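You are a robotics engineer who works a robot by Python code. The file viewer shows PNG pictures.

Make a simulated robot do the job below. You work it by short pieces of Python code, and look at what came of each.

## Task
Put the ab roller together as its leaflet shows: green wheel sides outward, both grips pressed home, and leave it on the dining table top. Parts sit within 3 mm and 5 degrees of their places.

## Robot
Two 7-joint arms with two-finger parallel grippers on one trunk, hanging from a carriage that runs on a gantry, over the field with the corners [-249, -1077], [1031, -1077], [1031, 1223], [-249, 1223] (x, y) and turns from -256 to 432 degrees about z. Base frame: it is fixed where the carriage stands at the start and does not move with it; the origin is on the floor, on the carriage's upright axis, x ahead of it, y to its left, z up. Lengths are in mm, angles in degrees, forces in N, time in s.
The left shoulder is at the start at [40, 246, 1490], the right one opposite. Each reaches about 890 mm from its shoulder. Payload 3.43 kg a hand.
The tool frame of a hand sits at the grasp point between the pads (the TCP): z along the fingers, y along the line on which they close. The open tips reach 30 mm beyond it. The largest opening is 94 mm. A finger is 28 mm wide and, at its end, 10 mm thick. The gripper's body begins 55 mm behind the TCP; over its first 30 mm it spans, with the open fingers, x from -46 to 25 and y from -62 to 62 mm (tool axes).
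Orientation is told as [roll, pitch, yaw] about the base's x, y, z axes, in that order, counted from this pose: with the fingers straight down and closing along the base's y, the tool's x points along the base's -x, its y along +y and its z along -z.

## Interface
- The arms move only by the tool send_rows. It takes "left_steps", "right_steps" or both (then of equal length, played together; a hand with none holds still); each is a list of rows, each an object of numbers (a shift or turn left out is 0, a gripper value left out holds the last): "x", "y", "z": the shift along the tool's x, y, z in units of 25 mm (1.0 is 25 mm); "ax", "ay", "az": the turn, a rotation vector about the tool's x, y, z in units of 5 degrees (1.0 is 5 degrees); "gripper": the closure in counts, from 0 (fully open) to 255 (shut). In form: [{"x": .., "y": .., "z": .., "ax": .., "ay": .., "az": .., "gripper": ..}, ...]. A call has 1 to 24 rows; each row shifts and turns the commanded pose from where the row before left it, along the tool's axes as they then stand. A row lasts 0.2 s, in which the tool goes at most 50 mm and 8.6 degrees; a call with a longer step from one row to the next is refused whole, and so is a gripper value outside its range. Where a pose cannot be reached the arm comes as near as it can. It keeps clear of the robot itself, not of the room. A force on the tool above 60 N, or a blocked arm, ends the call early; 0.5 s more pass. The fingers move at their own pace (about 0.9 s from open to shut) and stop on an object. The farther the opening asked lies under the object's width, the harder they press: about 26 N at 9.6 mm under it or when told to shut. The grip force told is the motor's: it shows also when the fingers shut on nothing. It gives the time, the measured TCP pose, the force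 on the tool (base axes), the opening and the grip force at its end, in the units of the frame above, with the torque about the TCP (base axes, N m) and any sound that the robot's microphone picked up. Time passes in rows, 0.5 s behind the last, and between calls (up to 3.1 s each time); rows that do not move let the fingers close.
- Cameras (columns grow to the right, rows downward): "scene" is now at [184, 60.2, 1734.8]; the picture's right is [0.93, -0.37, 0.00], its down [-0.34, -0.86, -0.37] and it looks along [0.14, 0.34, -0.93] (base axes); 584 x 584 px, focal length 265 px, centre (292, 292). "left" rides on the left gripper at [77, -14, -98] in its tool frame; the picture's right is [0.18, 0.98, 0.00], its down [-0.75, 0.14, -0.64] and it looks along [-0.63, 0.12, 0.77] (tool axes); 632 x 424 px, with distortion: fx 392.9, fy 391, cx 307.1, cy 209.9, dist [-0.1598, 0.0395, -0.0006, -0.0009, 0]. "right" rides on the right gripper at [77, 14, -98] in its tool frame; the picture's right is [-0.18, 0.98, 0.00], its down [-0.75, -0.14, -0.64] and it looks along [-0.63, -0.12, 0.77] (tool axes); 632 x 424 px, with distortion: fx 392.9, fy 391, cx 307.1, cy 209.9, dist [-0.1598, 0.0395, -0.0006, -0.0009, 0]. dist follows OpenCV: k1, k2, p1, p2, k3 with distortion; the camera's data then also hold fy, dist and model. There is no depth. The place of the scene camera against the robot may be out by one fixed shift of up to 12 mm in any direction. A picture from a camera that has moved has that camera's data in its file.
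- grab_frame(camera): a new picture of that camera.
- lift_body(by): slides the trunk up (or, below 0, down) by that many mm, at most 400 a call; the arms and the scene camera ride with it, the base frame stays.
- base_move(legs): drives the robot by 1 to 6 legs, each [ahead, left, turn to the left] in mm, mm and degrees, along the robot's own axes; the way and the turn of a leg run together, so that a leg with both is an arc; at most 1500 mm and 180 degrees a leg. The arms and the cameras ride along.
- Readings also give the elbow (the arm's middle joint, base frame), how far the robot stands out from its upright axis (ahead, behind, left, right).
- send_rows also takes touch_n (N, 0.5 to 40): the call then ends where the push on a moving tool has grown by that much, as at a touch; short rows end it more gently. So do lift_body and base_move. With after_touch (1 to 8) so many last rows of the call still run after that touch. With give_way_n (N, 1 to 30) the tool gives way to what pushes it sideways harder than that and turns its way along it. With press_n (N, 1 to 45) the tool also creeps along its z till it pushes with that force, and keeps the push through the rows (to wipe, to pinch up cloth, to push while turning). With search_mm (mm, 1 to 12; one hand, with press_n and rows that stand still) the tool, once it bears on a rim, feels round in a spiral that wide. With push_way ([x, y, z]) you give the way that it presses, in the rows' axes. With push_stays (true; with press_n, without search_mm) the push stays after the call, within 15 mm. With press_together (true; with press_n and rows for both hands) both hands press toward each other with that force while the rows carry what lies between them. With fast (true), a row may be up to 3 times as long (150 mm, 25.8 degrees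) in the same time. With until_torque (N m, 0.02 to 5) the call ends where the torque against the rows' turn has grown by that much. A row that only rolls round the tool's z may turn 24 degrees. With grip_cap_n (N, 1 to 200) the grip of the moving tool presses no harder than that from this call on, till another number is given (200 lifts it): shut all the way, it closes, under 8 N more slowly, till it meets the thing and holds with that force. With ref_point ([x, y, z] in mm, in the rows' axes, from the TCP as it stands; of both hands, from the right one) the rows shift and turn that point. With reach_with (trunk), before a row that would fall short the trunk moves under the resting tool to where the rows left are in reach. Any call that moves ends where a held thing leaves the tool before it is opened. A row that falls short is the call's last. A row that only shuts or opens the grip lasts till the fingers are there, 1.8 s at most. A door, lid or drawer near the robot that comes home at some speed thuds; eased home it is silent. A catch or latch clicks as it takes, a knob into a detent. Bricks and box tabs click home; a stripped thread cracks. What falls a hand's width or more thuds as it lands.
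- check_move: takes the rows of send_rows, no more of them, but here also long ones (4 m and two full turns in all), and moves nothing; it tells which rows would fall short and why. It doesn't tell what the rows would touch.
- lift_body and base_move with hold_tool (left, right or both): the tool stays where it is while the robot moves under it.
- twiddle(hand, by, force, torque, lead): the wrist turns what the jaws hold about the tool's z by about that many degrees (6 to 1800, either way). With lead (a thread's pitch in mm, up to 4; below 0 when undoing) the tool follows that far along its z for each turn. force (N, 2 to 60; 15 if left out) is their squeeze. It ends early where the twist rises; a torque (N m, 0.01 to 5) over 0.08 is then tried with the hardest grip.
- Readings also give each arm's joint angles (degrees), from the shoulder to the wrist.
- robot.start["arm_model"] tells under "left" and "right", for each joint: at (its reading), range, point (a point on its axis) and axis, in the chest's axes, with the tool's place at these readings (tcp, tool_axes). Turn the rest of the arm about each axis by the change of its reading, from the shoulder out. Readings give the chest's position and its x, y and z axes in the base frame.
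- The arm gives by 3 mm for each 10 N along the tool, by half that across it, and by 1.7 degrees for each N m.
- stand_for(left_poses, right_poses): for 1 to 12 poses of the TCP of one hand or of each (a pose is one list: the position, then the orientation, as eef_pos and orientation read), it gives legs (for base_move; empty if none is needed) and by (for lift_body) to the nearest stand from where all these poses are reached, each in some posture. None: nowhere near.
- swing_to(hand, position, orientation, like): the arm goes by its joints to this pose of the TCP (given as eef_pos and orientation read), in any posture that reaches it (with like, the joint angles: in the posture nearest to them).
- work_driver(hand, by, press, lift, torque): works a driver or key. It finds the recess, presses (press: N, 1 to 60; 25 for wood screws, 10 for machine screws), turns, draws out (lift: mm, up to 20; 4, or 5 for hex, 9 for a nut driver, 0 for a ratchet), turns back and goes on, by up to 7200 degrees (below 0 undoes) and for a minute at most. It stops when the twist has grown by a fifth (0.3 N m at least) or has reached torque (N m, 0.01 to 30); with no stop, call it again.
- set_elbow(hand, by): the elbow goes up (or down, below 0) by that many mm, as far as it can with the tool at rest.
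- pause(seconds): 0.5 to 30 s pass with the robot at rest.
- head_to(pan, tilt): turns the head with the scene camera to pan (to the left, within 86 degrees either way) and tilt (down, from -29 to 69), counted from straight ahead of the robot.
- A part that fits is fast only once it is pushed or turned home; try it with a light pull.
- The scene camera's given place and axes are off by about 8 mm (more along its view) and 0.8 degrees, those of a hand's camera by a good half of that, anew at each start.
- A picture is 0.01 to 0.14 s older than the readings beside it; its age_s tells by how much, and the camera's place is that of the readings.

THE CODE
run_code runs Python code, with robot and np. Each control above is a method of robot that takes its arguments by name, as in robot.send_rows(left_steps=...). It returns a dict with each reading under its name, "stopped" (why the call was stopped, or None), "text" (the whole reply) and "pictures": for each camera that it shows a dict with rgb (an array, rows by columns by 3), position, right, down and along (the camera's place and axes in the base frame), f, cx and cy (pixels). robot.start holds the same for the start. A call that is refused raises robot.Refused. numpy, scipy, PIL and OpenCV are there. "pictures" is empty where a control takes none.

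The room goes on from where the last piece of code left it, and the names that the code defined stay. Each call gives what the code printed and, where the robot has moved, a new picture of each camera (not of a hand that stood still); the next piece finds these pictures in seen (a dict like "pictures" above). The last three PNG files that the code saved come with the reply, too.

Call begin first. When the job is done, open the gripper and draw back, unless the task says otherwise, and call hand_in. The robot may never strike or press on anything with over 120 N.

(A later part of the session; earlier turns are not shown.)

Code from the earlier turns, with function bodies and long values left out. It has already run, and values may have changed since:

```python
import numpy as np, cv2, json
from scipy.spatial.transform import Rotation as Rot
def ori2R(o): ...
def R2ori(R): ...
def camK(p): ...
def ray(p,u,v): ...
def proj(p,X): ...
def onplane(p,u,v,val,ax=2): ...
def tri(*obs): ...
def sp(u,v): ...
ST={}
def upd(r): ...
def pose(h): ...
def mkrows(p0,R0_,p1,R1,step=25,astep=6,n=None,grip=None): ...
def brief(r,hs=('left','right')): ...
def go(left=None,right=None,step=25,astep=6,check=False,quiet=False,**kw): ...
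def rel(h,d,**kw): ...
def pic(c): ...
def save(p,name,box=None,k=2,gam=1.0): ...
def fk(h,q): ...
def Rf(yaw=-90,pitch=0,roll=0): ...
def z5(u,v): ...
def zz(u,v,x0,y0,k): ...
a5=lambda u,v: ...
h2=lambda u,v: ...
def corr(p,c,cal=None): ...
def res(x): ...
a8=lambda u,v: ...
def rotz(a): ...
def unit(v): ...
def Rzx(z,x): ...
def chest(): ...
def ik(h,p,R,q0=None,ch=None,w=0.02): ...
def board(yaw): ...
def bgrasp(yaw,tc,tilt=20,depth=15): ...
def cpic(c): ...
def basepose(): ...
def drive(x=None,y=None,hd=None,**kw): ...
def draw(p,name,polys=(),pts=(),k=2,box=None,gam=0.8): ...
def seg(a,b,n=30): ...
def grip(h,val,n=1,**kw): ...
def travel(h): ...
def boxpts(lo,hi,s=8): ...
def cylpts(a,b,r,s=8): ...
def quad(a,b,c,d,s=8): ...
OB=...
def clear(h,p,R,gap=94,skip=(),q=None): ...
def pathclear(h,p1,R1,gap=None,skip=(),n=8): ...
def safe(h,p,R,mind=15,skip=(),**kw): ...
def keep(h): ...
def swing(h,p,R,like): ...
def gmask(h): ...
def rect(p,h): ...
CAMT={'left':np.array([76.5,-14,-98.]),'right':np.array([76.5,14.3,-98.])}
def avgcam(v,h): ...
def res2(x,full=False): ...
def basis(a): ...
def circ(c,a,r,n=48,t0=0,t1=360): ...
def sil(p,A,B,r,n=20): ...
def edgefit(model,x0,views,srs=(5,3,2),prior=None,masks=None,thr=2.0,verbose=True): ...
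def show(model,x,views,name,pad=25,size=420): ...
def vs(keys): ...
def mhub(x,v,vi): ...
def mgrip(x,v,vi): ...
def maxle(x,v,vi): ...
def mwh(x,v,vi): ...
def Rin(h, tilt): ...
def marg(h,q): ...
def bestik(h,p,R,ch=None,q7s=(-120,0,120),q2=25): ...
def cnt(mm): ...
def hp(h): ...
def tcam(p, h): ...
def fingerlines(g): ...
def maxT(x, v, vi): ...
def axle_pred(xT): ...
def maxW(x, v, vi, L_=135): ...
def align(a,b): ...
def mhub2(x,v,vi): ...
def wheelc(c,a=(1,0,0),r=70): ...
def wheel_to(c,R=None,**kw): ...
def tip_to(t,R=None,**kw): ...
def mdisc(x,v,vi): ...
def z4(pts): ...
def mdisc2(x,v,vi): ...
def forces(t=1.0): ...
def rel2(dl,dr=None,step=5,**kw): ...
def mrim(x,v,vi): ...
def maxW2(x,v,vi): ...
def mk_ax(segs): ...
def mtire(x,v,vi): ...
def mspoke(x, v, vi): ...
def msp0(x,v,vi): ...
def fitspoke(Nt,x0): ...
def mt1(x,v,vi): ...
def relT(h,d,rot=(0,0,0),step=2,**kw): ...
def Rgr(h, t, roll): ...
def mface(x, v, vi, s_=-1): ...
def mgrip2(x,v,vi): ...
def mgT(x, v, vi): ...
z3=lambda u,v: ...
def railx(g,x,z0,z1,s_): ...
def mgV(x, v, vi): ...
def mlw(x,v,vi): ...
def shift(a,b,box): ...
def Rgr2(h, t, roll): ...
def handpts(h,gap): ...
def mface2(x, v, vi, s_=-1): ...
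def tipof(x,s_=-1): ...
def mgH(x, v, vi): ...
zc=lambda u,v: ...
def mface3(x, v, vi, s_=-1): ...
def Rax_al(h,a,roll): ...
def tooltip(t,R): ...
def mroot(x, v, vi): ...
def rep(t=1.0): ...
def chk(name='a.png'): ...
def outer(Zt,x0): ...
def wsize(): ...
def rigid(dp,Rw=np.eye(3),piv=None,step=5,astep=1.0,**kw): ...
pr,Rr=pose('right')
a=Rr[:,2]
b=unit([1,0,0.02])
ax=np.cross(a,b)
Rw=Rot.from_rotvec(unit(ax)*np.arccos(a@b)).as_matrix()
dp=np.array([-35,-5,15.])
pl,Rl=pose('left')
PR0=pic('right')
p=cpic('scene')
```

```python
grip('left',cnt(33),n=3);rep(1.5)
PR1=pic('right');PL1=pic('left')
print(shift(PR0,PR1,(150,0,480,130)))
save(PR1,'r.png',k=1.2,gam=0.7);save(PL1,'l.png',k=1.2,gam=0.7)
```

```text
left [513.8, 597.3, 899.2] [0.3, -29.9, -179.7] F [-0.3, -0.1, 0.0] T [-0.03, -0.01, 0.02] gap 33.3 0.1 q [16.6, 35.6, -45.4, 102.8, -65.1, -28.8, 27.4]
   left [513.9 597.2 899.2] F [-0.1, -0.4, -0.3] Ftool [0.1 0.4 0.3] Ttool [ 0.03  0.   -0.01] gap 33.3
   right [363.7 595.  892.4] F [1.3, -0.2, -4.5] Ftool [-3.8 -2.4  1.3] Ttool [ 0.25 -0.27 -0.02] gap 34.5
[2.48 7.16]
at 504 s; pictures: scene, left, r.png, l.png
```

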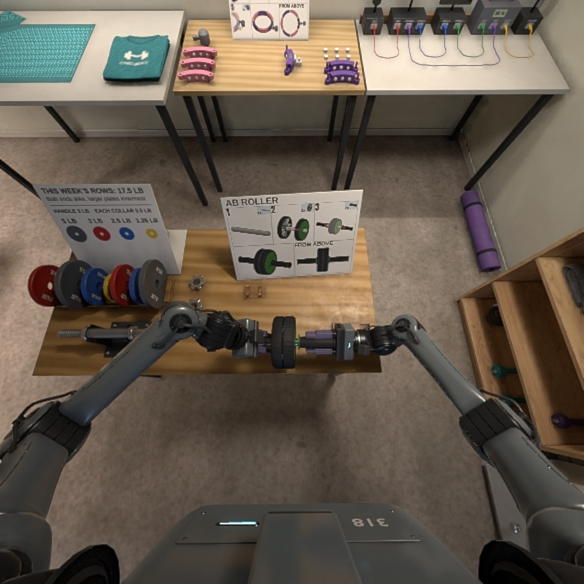

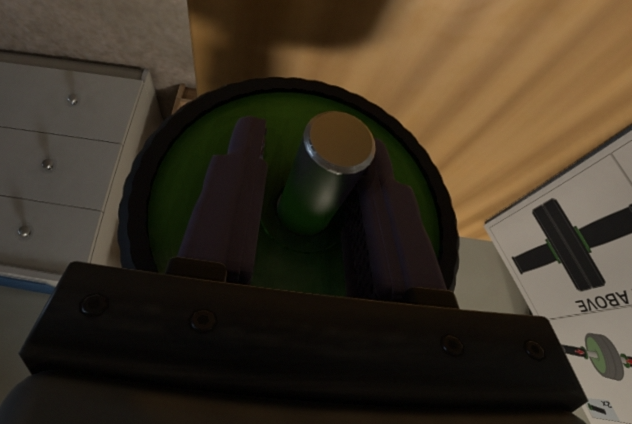

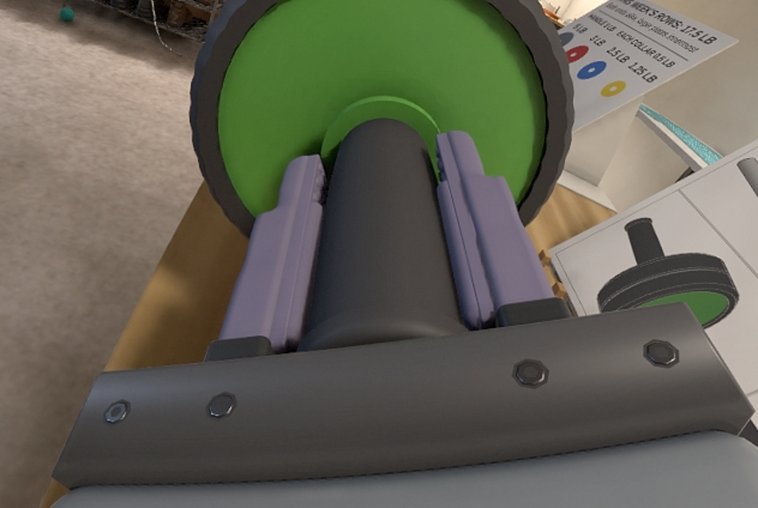

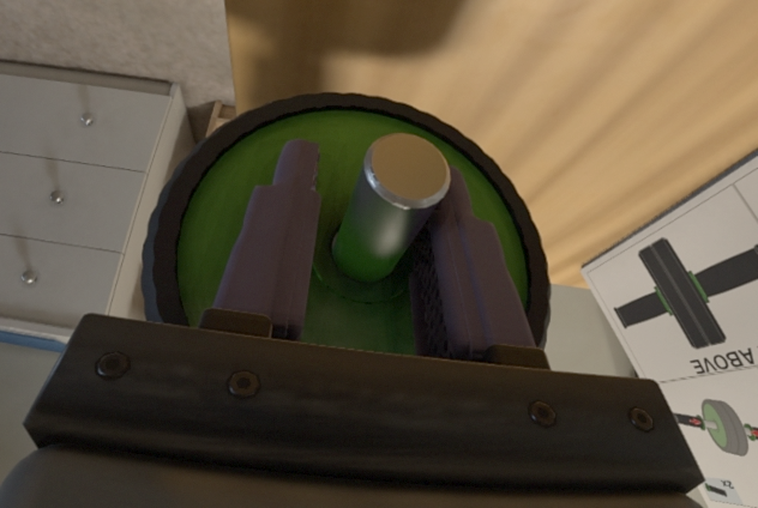

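```python
robot.pause(seconds=1.5)
PR2=pic('right');PL2=pic('left')
print(shift(PR1,PR2,(200,20,440,130)),shift(PL1,PL2,(290,100,385,200)))
rep(0.5)
for roll in (60,90):
    print(ik('right',pose('right')[0]+[0,0,10],Rax_al('right',[1,0,0.08],roll))[:2])
```

```text
[0.02 0.09] [ 0.1  -0.14]
   left [513.9 597.2 899.2] F [0.0, -0.7, 0.0] Ftool [-0.   0.7  0. ] Ttool [0.04 0.01 0.02] gap 33.3
   right [363.7 595.  892.4] F [0.8, 0.4, -4.5] Ftool [-3.5 -2.9  0.8] Ttool [ 0.27 -0.25 -0.  ] gap 34.5
(array([ 16.,  27., -46.,  60., -64.,  50., 105.]), 0.0)
(array([ 18.,  30., -53.,  64., -54.,  53.,  82.]), 0.0)
at 506 s; pictures: scene
```

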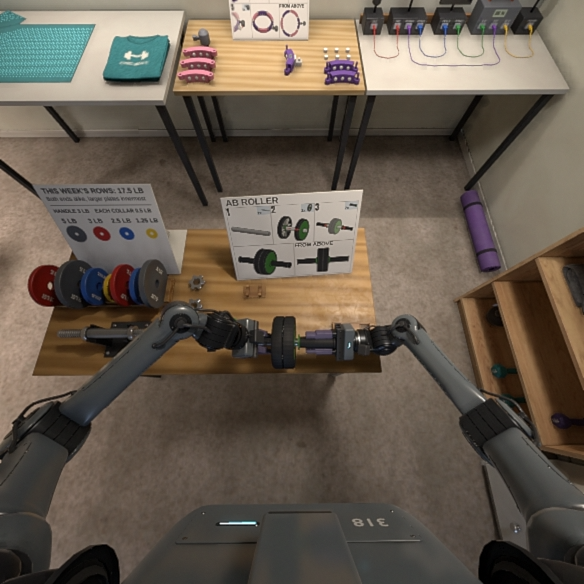

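```python
Aax=Rot.from_euler('y',-3.9,degrees=True).as_matrix()
grip('left',cnt(50),n=2)
pr,Rr=pose('right')
W=Rax_al('right',unit([1,0,0.035]),35);go(right=(pr+[0,0,2],W@Aax.T),step=2,astep=0.6)
PL3=pic('left');save(PL3,'l0.png',k=1,gam=0.7)
W=Rax_al('right',unit([1,0,0.035]),85)
r=go(right=(pr+[0,0,2],W@Aax.T),check=True)
if 'every row' in r['text']: go(right=(pr+[0,0,2],W@Aax.T),step=2,astep=3)
rep(0.8)
PR3=pic('right');print(shift(PR2,PR3,(230,60,400,130)))
save(PR3,'r.png',k=1.2,gam=0.7);save(pic('left'),'l.png',k=1.2,gam=0.7)
```

```text
left [513.9, 597.5, 899.0] [0.2, -29.9, -179.7] F [0.6, -0.4, 0.6] T [0.0, -0.01, -0.02] gap 50.2 0.1 q [16.5, 35.6, -45.4, 102.8, -65.1, -28.8, 27.4]
right [363.5, 596.2, 894.6] [98.9, 54.5, -80.8] F [-0.2, -0.4, -4.2] T [0.02, 0.34, 0.02] gap 34.5 25.8 q [20.1, 24.6, -49.6, 52.5, -69.0, 53.0, 123.9]
every row is in reach
right [364.9, 594.7, 893.6] [92.2, 5.2, -85.4] F [1.0, -0.4, -4.9] T [-0.02, 0.36, 0.0] gap 34.5 26.3 q [23.2, 29.6, -60.5, 60.0, -54.4, 55.6, 87.2]
   left [513.9 597.5 899.1] F [0.2, -0.2, 0.3] Ftool [ 0.   0.2 -0.4] Ttool [ 0.01 -0.02 -0.01] gap 50.2
   right [364.9 594.7 893.6] F [-0.2, 0.2, -5.0] Ftool [-0.2 -5.  -0.4] Ttool [ 0.39 -0.04 -0.01] gap 34.5
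[-0.63  0.31]
at 514 s; pictures: scene, right, left, l0.png, r.png, l.png
```

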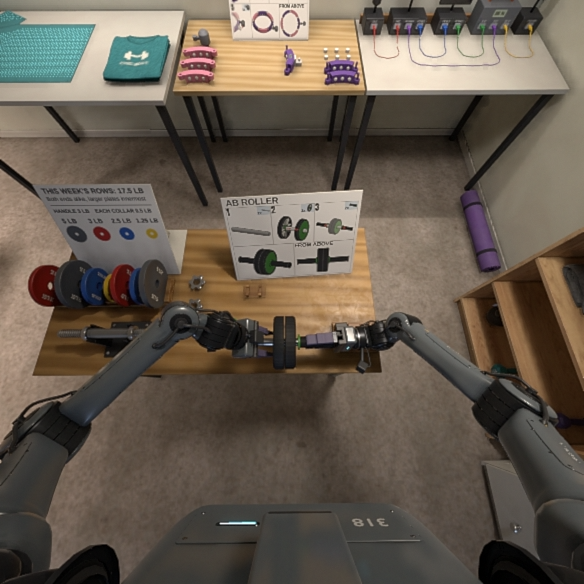

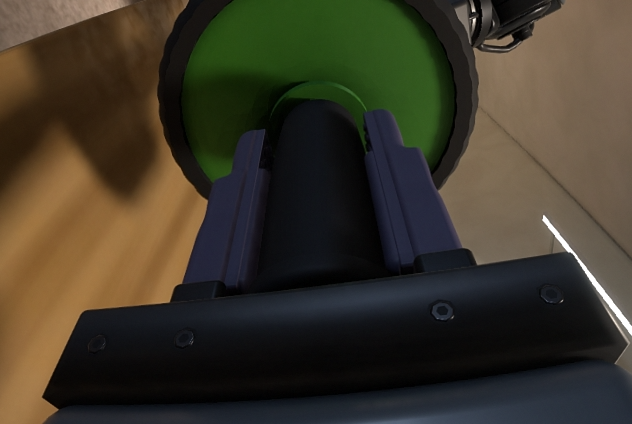

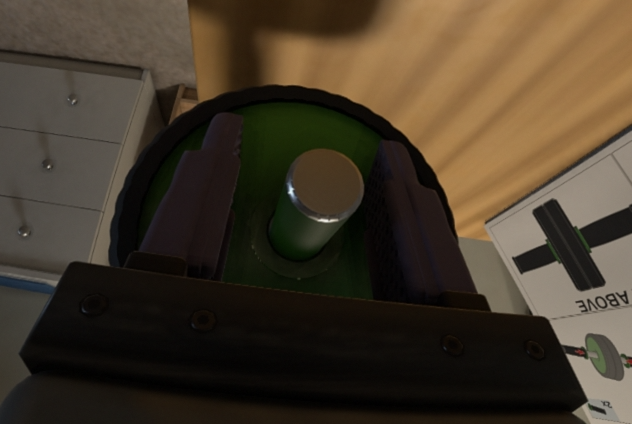

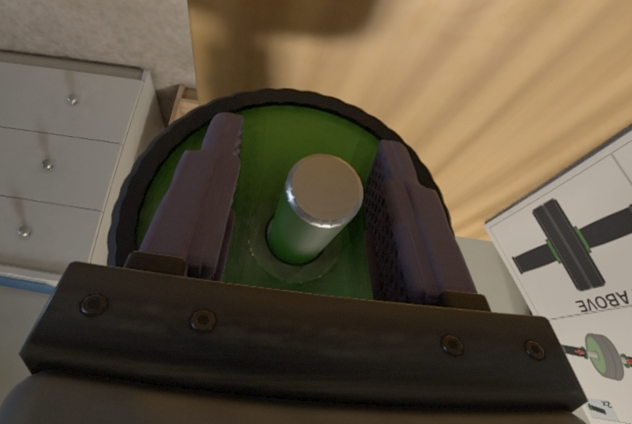

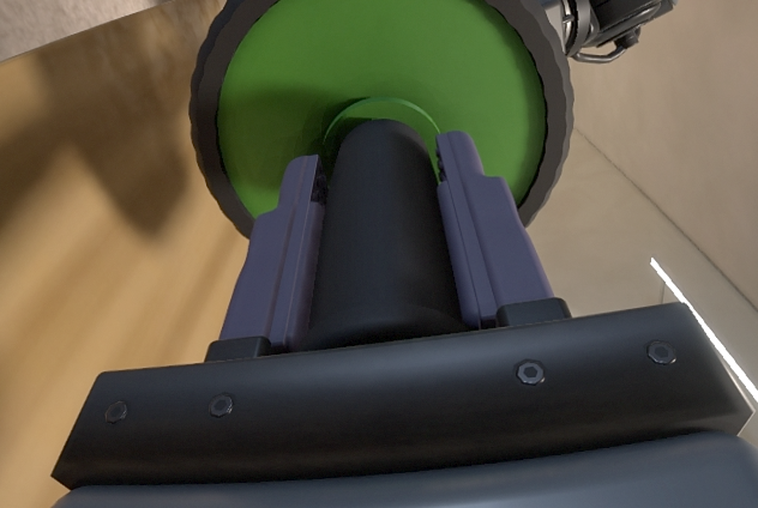

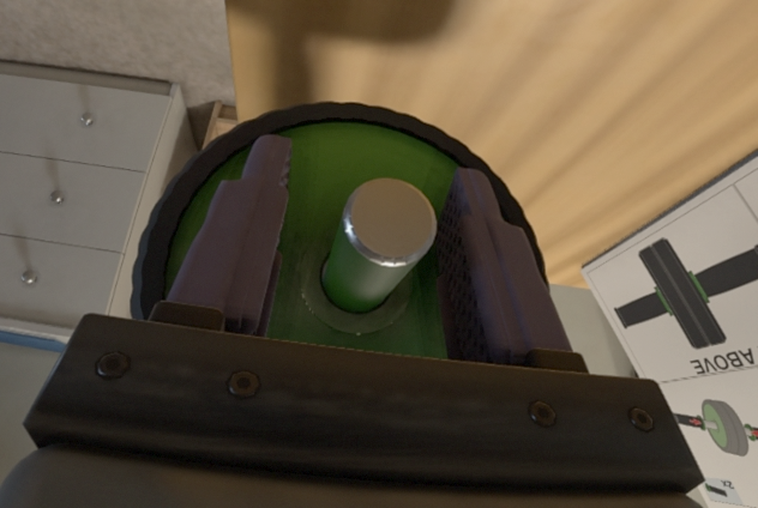

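```python
def asmOB():
    pr,Rr=pose('right');a=Rr@Aax[:,2]
    OB['wA']=np.vstack([cylpts(pr+a*56,pr+a*125,73),cylpts(pr+a*125,pr+a*176,11)]+[cylpts(pr+a*124,pr+a*125,r_) for r_ in(20,30,40,50,60)])
asmOB()
relT('left',[0,0,-60],step=6)
p,R=pose('left')
print(clear('left',p,R,gap=50))
tgt=np.array([637.6,506.3,925.])
print(pathclear('left',p+[50,-20,10],R))
print(ik('left',tgt,Rf(-90,0))[:2],ik('left',tgt,Rf(-135,0))[:2])
go(left=(tgt,Rf(-110,0)),check=True)
```

```text
left [544.5, 598.3, 950.1] [0.2, -29.9, -179.7] F [0.2, -0.3, -0.9] T [0.01, 0.0, 0.01] gap 50.2 0.1 q [18.9, 42.1, -42.9, 111.8, -71.2, -24.6, 36.3]
{('wA', 'fing'): np.float64(18.39435382005096)}
{('wA', 'fing'): 22}
(array([ 50.,  38., -71.,  92., -82., -30., 136.]), 0.0) (array([ 50.,  38., -71.,  92., -82., -30.,  91.]), 0.0)
every row is in reach
at 517 s; pictures: scene, left
```

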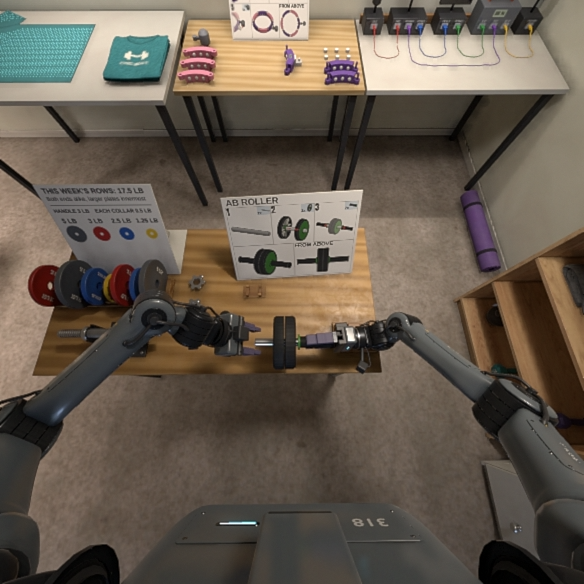

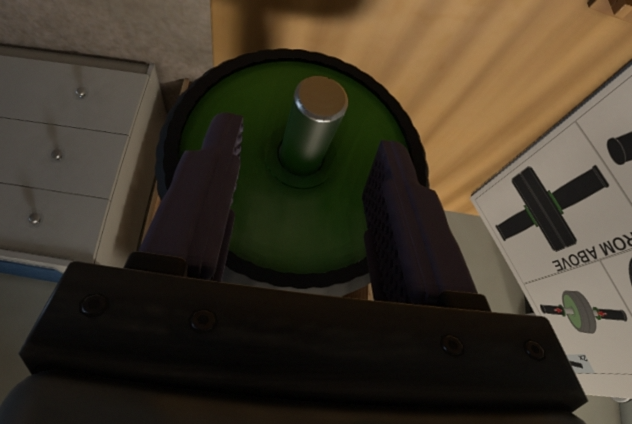

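```python
p,R=pose('left')
safe('left',p+[55,-30,0],Rf(180,-22),step=12,astep=3)
safe('left',[637.6,506.3,925],Rf(-150,-5),step=12,astep=4)
safe('left',[637.6,506.3,920],Rf(-90,0),step=12,astep=5)
grip('left',cnt(62),n=2)
v=hp('left');g=np.array([637.6,506.3,762.])
draw(v,'l.png',[circ(g+[0,0,105],[0,0,1],17.5,60),circ(g+[0,0,5],[0,0,1],22,60)],k=2,gam=0.7)
```

```text
clear {('wA', 'fing'): 21, ('g2', 'fing'): 56}
every row is in reach
left [598.2, 569.6, 949.0] [0.1, -21.7, -179.5] F [-0.7, -0.5, 0.4] T [0.01, 0.01, 0.0] gap 50.2 0.0 q [30.2, 47.6, -52.0, 108.4, -72.6, -22.2, 39.3]
clear {('g2', 'fing'): 28, ('wA', 'fing'): 39}
every row is in reach
left [637.8, 506.8, 924.7] [0.0, -5.1, -150.5] F [-0.6, 0.7, -0.2] T [0.03, -0.01, 0.0] gap 50.2 0.1 q [48.2, 42.0, -70.4, 94.8, -75.8, -29.0, 72.0]
clear {('g2', 'fing'): 23}
every row is in reach
left [636.8, 504.9, 918.7] [0.0, 0.1, -89.7] F [-0.4, -0.8, -1.0] T [-0.01, -0.01, 0.04] gap 50.2 0.1 q [59.8, 39.0, -86.9, 92.1, -74.0, -23.5, 139.6]
left [635.1, 504.5, 919.8] [0.0, 0.1, -89.7] F [1.0, 0.1, -0.5] T [-0.02, 0.01, -0.03] gap 62.6 0.1 q [59.8, 38.9, -86.9, 91.9, -74.0, -23.4, 139.5]
at 525 s; pictures: scene, left, l.png
```

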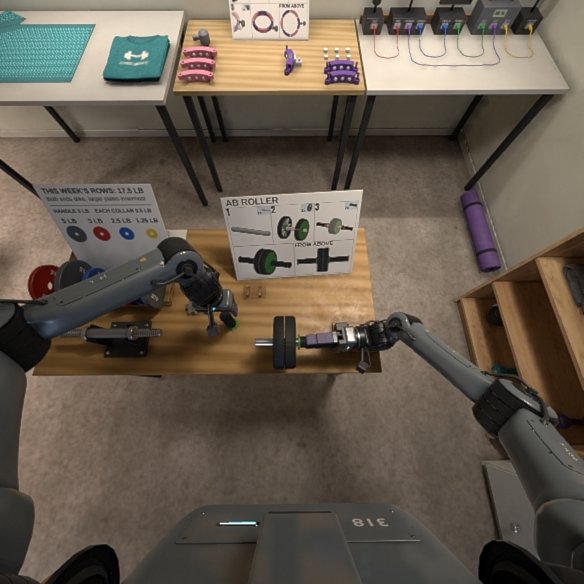

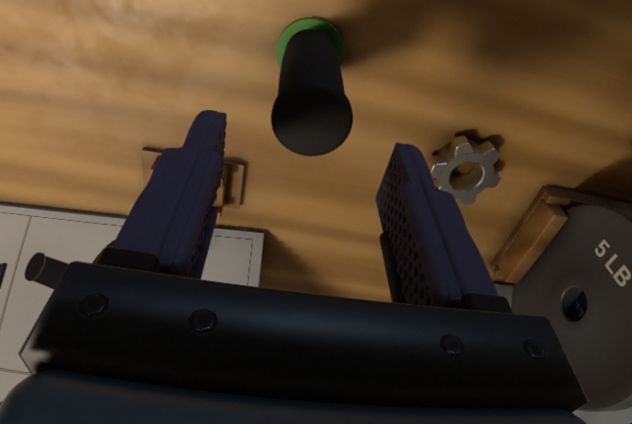

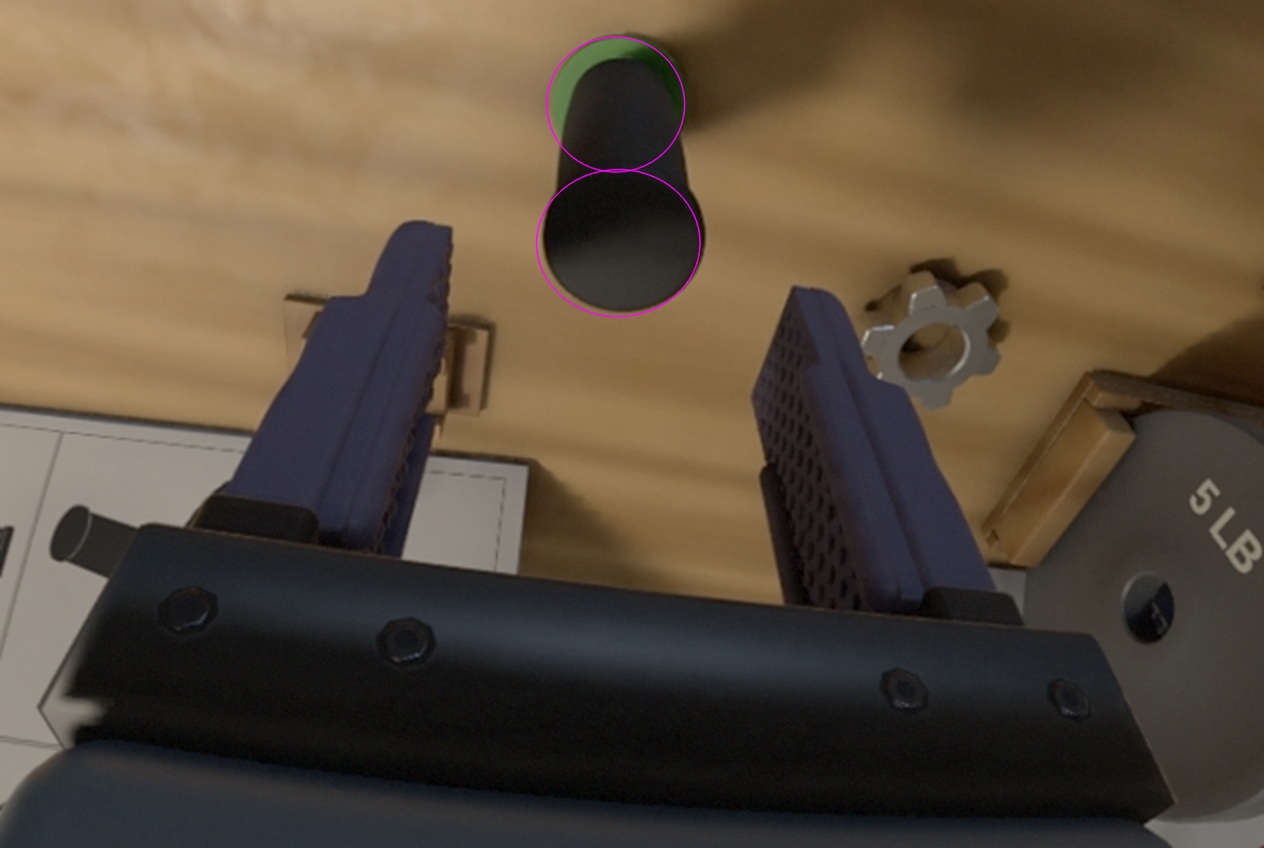

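```python
p,R=pose('left')
rel('left',[638.5-p[0],507.5-p[1],870-p[2]],step=8,touch_n=3)
rel('left',[0,0,-40],step=6,touch_n=3)
p,R=pose('left')
v=tcam(pic('left'),'left')
x0=np.r_[R.T@(np.array([638.5,507.5,767])-p),0,0];print(x0)
x=edgefit(mgV,x0,[v],srs=(8,5,3,2),prior=[5,5,1.5,.5,.5]);show(mgV,x,[v],'f.png',size=700,pad=70)
```

```text
left [640.0, 507.9, 870.6] [0.0, 0.2, -89.7] F [-0.2, 0.3, -0.3] T [0.0, 0.0, 0.0] gap 62.6 0.0 q [55.7, 37.1, -88.5, 85.3, -67.2, -24.8, 133.3]
left [641.3, 508.1, 829.1] [0.0, 0.1, -89.7] F [0.1, -0.2, -0.1] T [0.01, -0.03, 0.0] gap 62.6 0.0 q [52.6, 34.6, -89.7, 78.7, -61.7, -24.9, 128.2]
[-0.69 -2.8  62.1   0.    0.  ]
fit [-4.84 -1.1  67.52 -2.6   0.44] n [95] med px 0.26
at 529 s; pictures: scene, left, f.png
```

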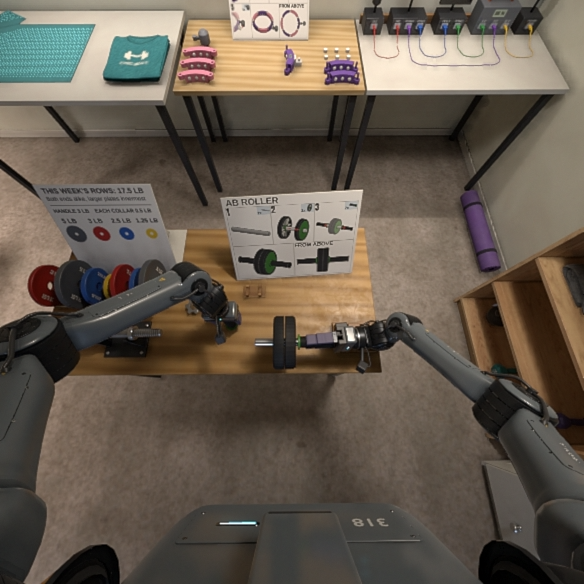

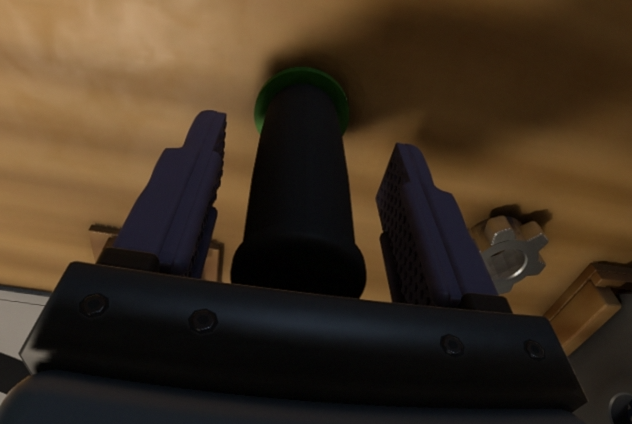

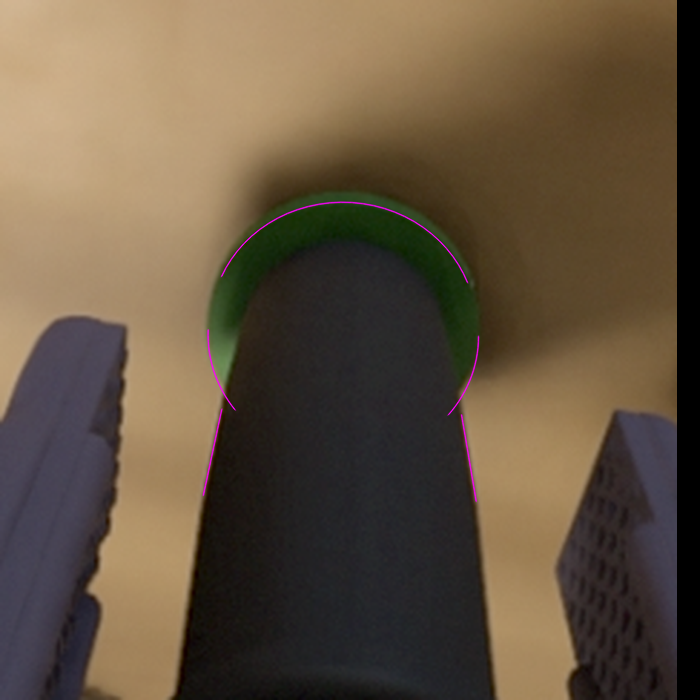

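```python
def mgV2(x,v,vi):
    a=unit([np.radians(x[3]),np.radians(x[4]),1]);b=x[:3];d=np.array(v['position'])-b
    aa,e1,e2=basis(a);ph=np.degrees(np.arctan2(d@e2,d@e1))
    return [circ(b+a*4.5,a,22,30,ph-55,ph+55),circ(b,a,22,70,ph-125,ph+125)]+sil(v,b-a*32,b-a*55,16.9,20)
for x0 in ([-1,-1.1,64,0,0],[-2,-1.1,66,0,0]):
    x=edgefit(mgV2,x0,[v],srs=(2.5,2,1.5),prior=[5,5,3,.2,.2],thr=1.0)
show(mgV2,x,[v],'f.png',size=700,pad=40)
# compare finger features of both hands (mirror)
vr=tcam(PR3,'right')
print(CAMT, v['position'],vr['position'])
```

```text
fit [-2.82 -1.48 66.25  0.   -0.04] n [131] med px 0.22
fit [-2.81 -1.48 66.24  0.01 -0.05] n [131] med px 0.22
{'left': array([ 76.5, -14. , -98. ]), 'right': array([ 76.5,  14.3, -98. ])} [  76.51  -14.88 -100.  ] [ 74.13  11.88 -98.58]
at 529 s; pictures: f.png
```

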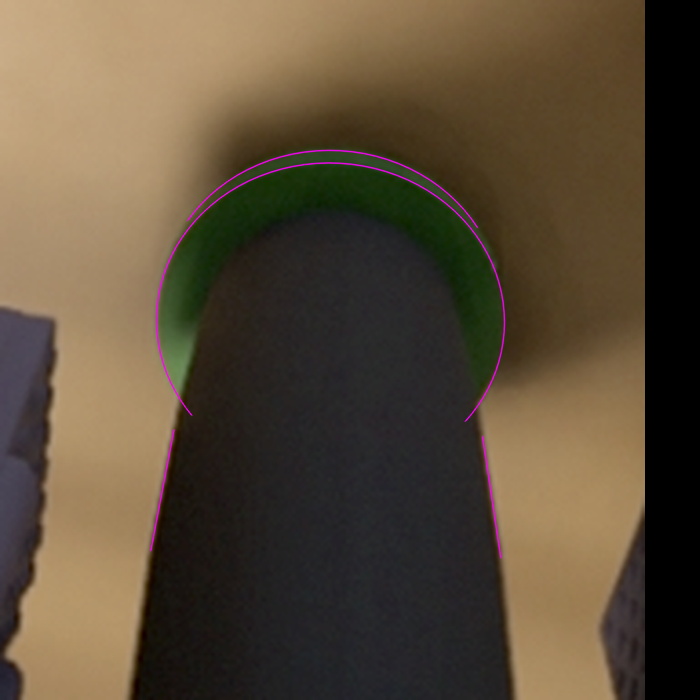

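```python
r=relT('left',[0,0,10],step=2,touch_n=2)
if not r['stopped']: r=relT('left',[0,0,16],step=1,touch_n=2)
rep(0.6)
v=tcam(pic('left'),'left')
x=edgefit(mgV2,[-2.8,-1.5,66.2-(829.1-pose('left')[0][2]),0,0],[v],srs=(2.5,2,1.5),prior=[5,5,3,.2,.2],thr=1.0);show(mgV2,x,[v],'f.png',size=600,pad=40)
```

```text
left [640.3, 510.0, 819.5] [0.0, 0.1, -89.7] F [-0.4, -0.7, 0.0] T [0.01, 0.03, 0.03] gap 62.6 0.0 q [52.9, 33.7, -91.9, 77.2, -59.8, -24.0, 127.9]
left [640.4, 510.0, 810.2] [0.0, 0.1, -89.7] F [0.7, -0.2, 0.7] T [-0.05, 0.01, 0.03] gap 62.6 0.0 q [52.3, 33.1, -92.0, 75.5, -58.6, -23.9, 126.7]
  !! stopped in row 11 (left hand): the force on the tool changed by as much as was asked; the commanded pose now lies on the row's line, as far along as the tool got ["stopped in row 11 (left hand): the force on the tool changed by as much as was asked; the commanded pose now lies on the row's line, as far along as the tool got"]
   left [640.4 510.  810.2] F [-0.8, -0.2, 1.2] Ftool [-0.2 -0.8 -1.2] Ttool [ 0.02 -0.01  0.01] gap 62.6
   right [364.6 594.3 892.9] F [0.5, 0.4, -4.5] Ftool [-0.1 -4.5  0.4] Ttool [ 0.38 -0.02 -0.  ] gap 34.5
fit [-2.65 -1.47 47.15  0.04 -0.05] n [131] med px 0.23
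at 534 s; pictures: scene, left, f.png
```

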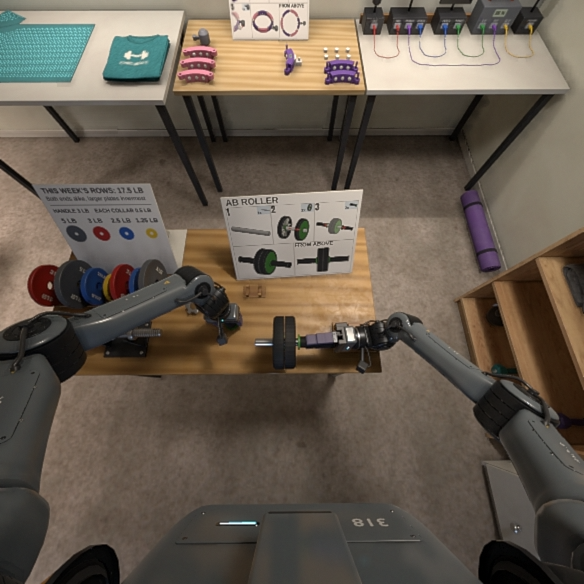

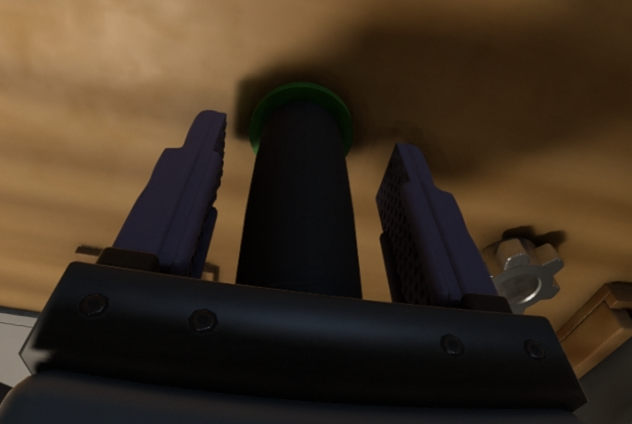

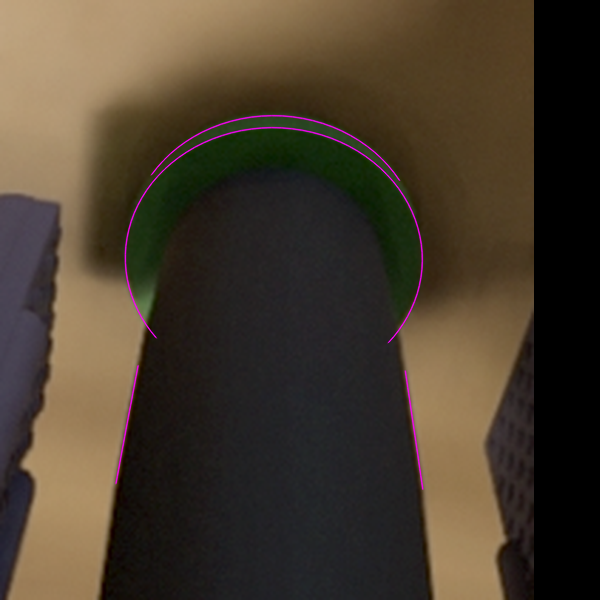

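```python
relT('left',[0,0,-1],step=1)
grip('left',cnt(42),n=2);grip('left',255,n=1);rep(0.6)
v=tcam(pic('left'),'left')
x=edgefit(mgV2,[-2.65,-1.4,48,0,0],[v],srs=(2.5,2,1.5),prior=[5,5,3,.2,.2],thr=1.0)
save(v,'l.png',box=(160,60,480,340),k=3,gam=0.55)
im=np.array(PR0['rgb'])[:,::-1].copy();q=dict(PR0);q['rgb']=im;save(q,'r.png',box=(160,60,480,340),k=3,gam=0.55)
```

```text
left [640.8, 509.3, 811.5] [0.0, 0.1, -89.7] F [0.8, 0.5, 0.4] T [0.0, 0.03, 0.02] gap 62.6 0.1 q [52.3, 33.1, -92.0, 75.7, -58.8, -23.9, 126.8]
left [640.0, 508.1, 812.4] [0.0, 0.1, -89.7] F [-0.2, 0.3, 0.8] T [-0.02, -0.02, 0.01] gap 42.6 0.1 q [52.3, 33.0, -91.9, 75.5, -58.8, -23.8, 126.7]
left [639.8, 508.4, 812.4] [0.1, 0.1, -89.7] F [0.2, -0.8, -0.1] T [-0.03, -0.04, -0.01] gap 33.9 25.7 q [52.3, 33.0, -91.9, 75.6, -58.8, -23.9, 126.8]
   left [639.8 508.4 812.4] F [0.0, -0.6, 0.1] Ftool [-0.6 -0.  -0.1] Ttool [ 0.02 -0.01  0.02] gap 33.9
   right [364.7 594.2 892.9] F [-0.2, -0.4, -4.4] Ftool [-0.8 -4.3 -0.4] Ttool [ 0.36 -0.01  0.05] gap 34.5
fit [-2.71 -0.85 48.91 -0.1   0.27] n [60] med px 0.33
at 537 s; pictures: scene, left, l.png, r.png
```

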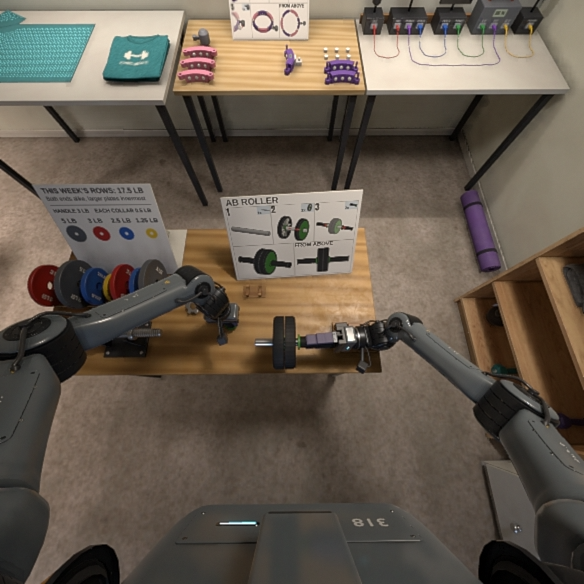

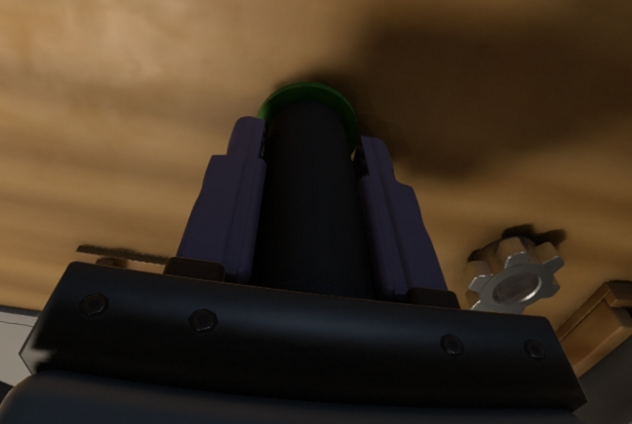

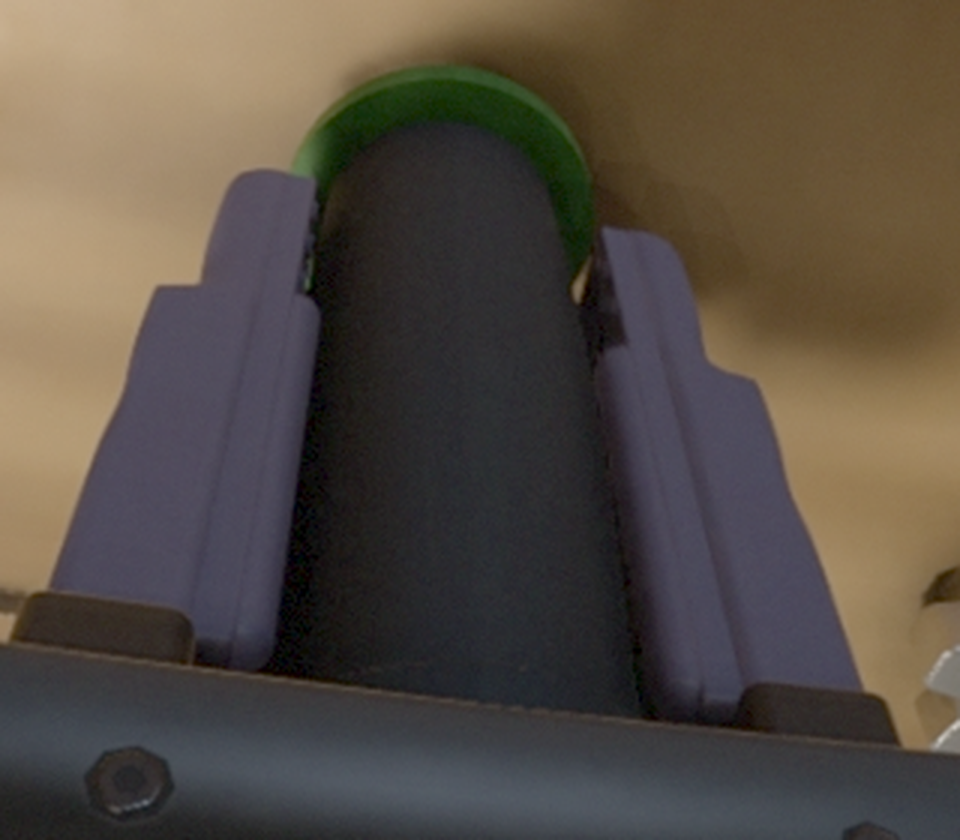

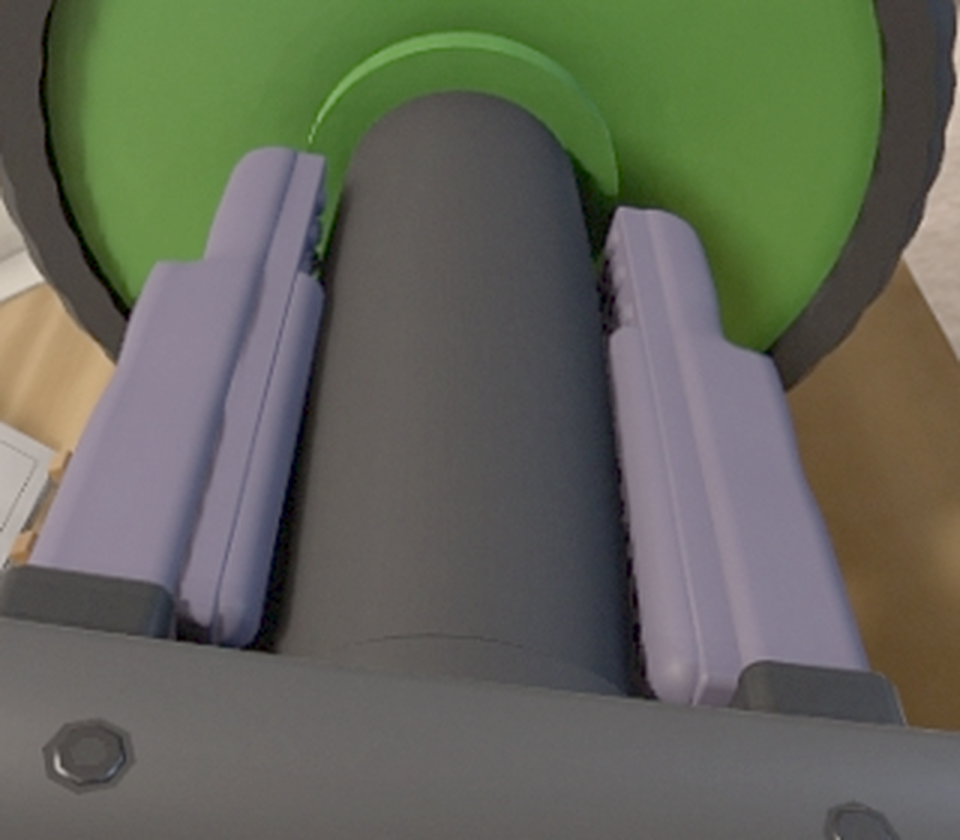

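```python
rel('left',[0,0,70],step=6)
OB['g2_old']=OB.pop('g2');G2OLD=OB.pop('g2_old')
pr,Rr=pose('right')
r=safe('right',[322,585,968],Rr,skip=('wA',),step=5)
asmOB();rep(0.6)
PR4=pic('right');print(shift(PR3,PR4,(230,60,400,130)))
for t in (60,40,20,0):
    print(t,ik('left',[610,560,950],Rgr('left',t,90))[:2])
```

```text
left [641.4, 510.1, 882.8] [0.0, 0.1, -89.7] F [-0.8, 0.0, -1.4] T [0.0, -0.01, 0.0] gap 33.9 26.1 q [56.4, 38.1, -87.6, 87.7, -69.2, -24.9, 134.8]
clear {('rack', 'body'): 38}
every row is in reach
right [321.5, 585.0, 969.2] [91.7, 5.3, -85.5] F [-0.7, 0.0, -4.6] T [-0.01, 0.34, -0.02] gap 34.5 26.1 q [17.0, 40.2, -46.7, 79.3, -57.5, 49.5, 96.5]
   left [641.3 510.2 882.3] F [0.4, 0.4, -0.6] Ftool [0.4 0.4 0.6] Ttool [0. 0. 0.] gap 33.9
   right [321.3 584.9 969. ] F [0.3, 0.0, -4.7] Ftool [-0.5 -4.7  0.2] Ttool [ 0.4  -0.04  0.  ] gap 34.5
[-0.05  0.02]
60 (array([ -6.,  48., -62.,  99.,  42.,  19., 126.]), 0.0)
40 (array([ -1.,  54., -59.,  96.,  23.,  33., 128.]), 0.0)
20 (array([  6.,  53., -52.,  88.,  -8.,  48., 118.]), 0.0)
0 (array([ 26.,  49., -65.,  75., -36.,  62., 102.]), 0.0)
at 544 s; pictures: scene, right, left
```

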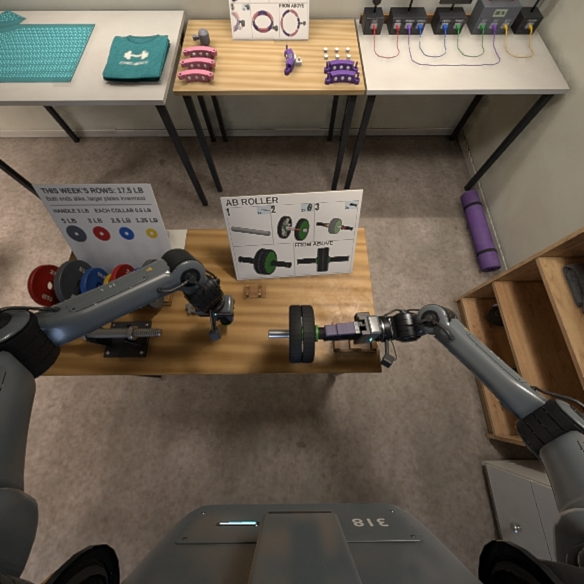

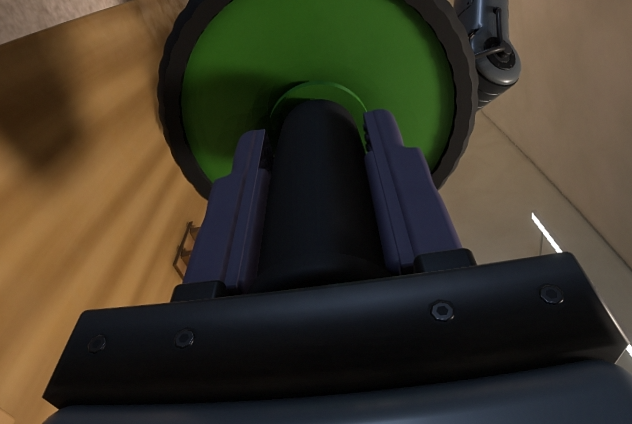

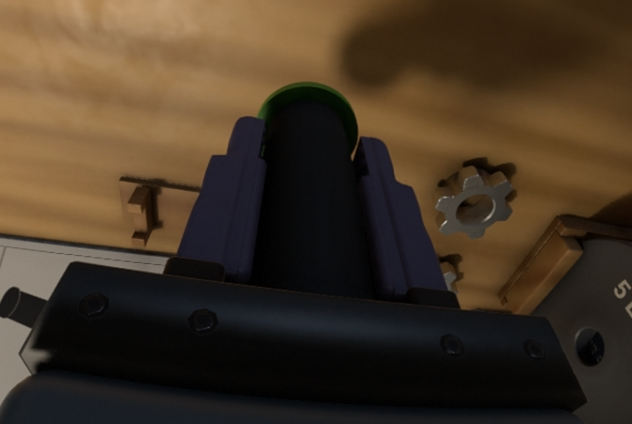

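```python
r=safe('left',[625,540,935],Rgr('left',55,90),step=10,astep=3)
if r is not None and not r['stopped']: r=safe('left',[605,550,972],Rgr('left',20,90),step=10,astep=3)
if r is not None and not r['stopped']: r=safe('left',[595,550,976],Rax_al('left',[-1,0,-0.03],90),step=10,astep=3)
print(ST['left_elbow'])
save(pic('left'),'l.png',k=2,gam=0.7)
```

```text
clear {('bar', 'body'): 49}
every row is in reach
left [625.8, 539.0, 934.0] [-89.7, 0.0, -35.2] F [1.3, 0.1, 0.0] T [0.04, 0.0, -0.01] gap 34.0 25.7 q [6.4, 50.3, -74.2, 91.9, 45.4, 21.0, 135.2]
clear {('bar', 'body'): 33}
every row is in reach
left [604.8, 548.4, 974.6] [-90.0, 0.1, -69.9] F [0.5, -0.8, 0.1] T [-0.01, -0.02, 0.04] gap 34.0 25.7 q [25.8, 58.7, -83.3, 91.9, 19.5, 44.5, 136.6]
clear {('bar', 'body'): 34}
every row is in reach
left [594.3, 551.5, 972.6] [-88.5, 0.1, -89.9] F [-0.4, 0.4, -0.6] T [-0.02, -0.04, 0.02] gap 34.0 26.2 q [41.0, 54.6, -92.5, 84.0, 1.2, 59.2, 130.0]
[934.4, 757.1, 1236.6]
at 556 s; pictures: scene, left, l.png
```

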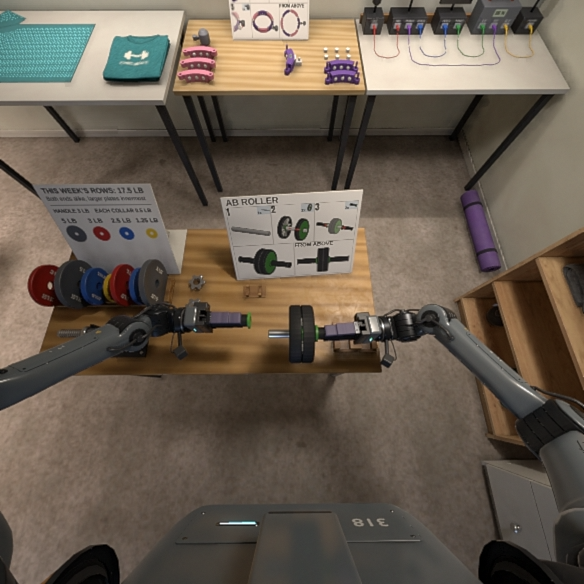

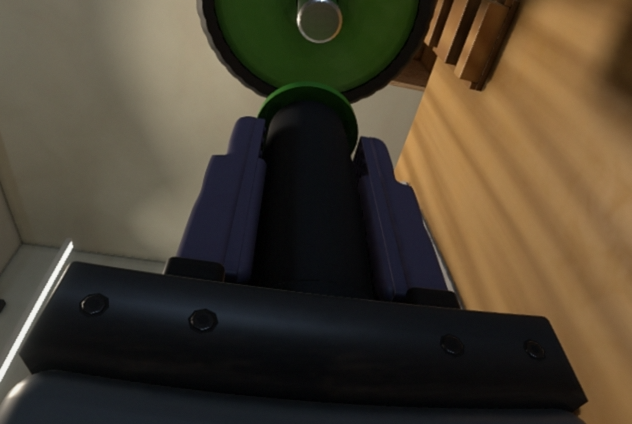

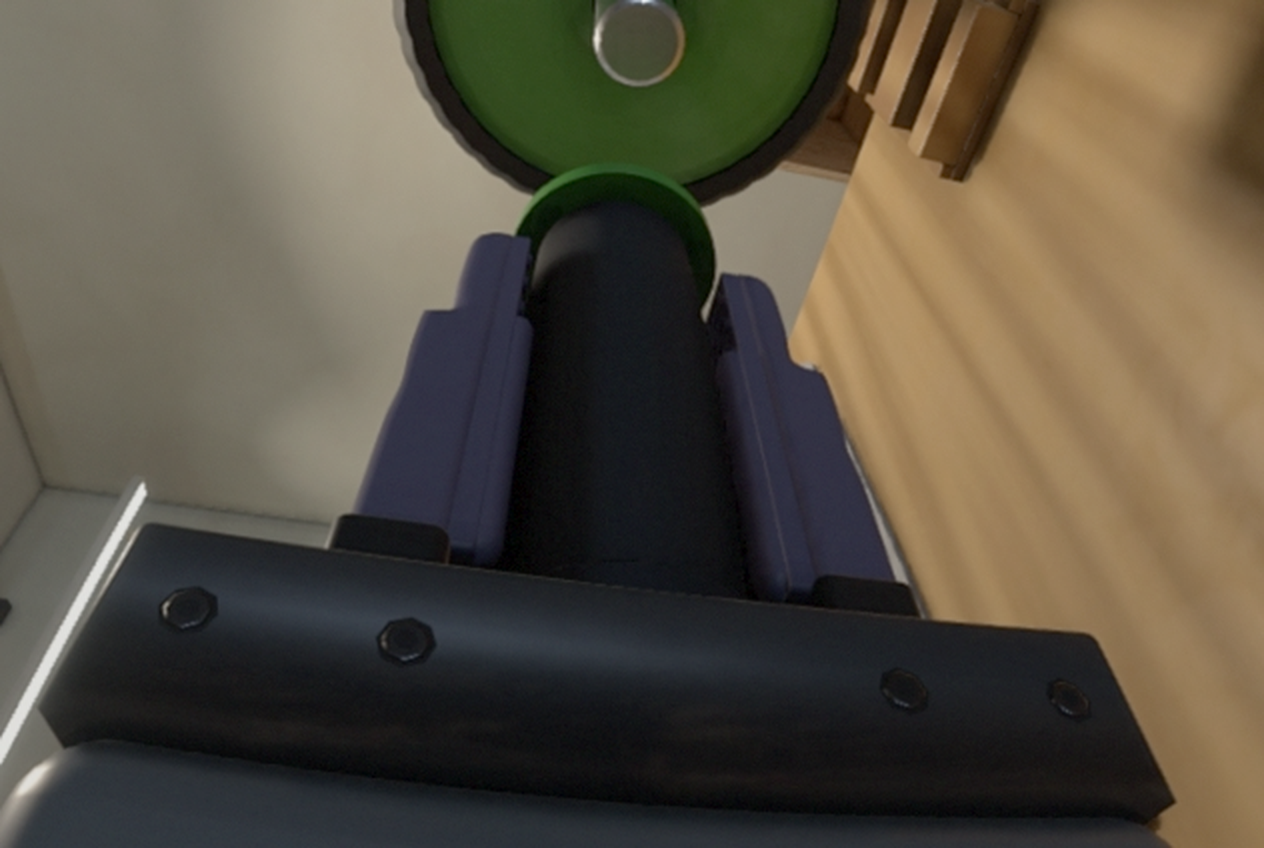

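```python
VV=[hp('left')];TT=[tcam(VV[0],'left')]
for d in ([-22,14,0],[0,20,36],[-10,14,4]):
    rel('left',d,step=5);robot.pause(seconds=0.5);upd(robot.pause(seconds=0.5));VV.append(hp('left'));TT.append(tcam(VV[-1],'left'))
pr,Rr=pose('right');a=Rr@Aax[:,2];tip0=pr+a*175;c0=pr+a*123;print(tip0,a)
m=lambda x,v,vi:mface3(x,v,vi,s_=1)
show(m,np.r_[tip0,c0,0,2],VV,'f.png',size=500)
```

```text
left [572.7, 565.5, 973.0] [-88.5, -0.1, -89.8] F [-0.4, -0.7, -0.4] T [-0.03, 0.02, 0.0] gap 34.0 25.9 q [39.8, 54.2, -92.6, 87.2, 1.3, 55.6, 128.9]
left [571.2, 584.3, 1009.1] [-88.5, -0.1, -89.8] F [0.1, 0.4, -0.9] T [0.01, -0.01, 0.0] gap 34.0 25.9 q [41.8, 60.0, -93.8, 97.0, 1.9, 51.6, 129.9]
left [560.6, 598.4, 1013.4] [-88.4, -0.1, -89.8] F [0.3, 0.2, -0.5] T [-0.01, 0.04, -0.01] gap 34.0 26.4 q [41.0, 60.8, -94.0, 100.2, 1.9, 49.2, 129.0]
[496.35 586.3  973.16] [1.   0.01 0.02]
at 564 s; pictures: scene, left, f.png
```

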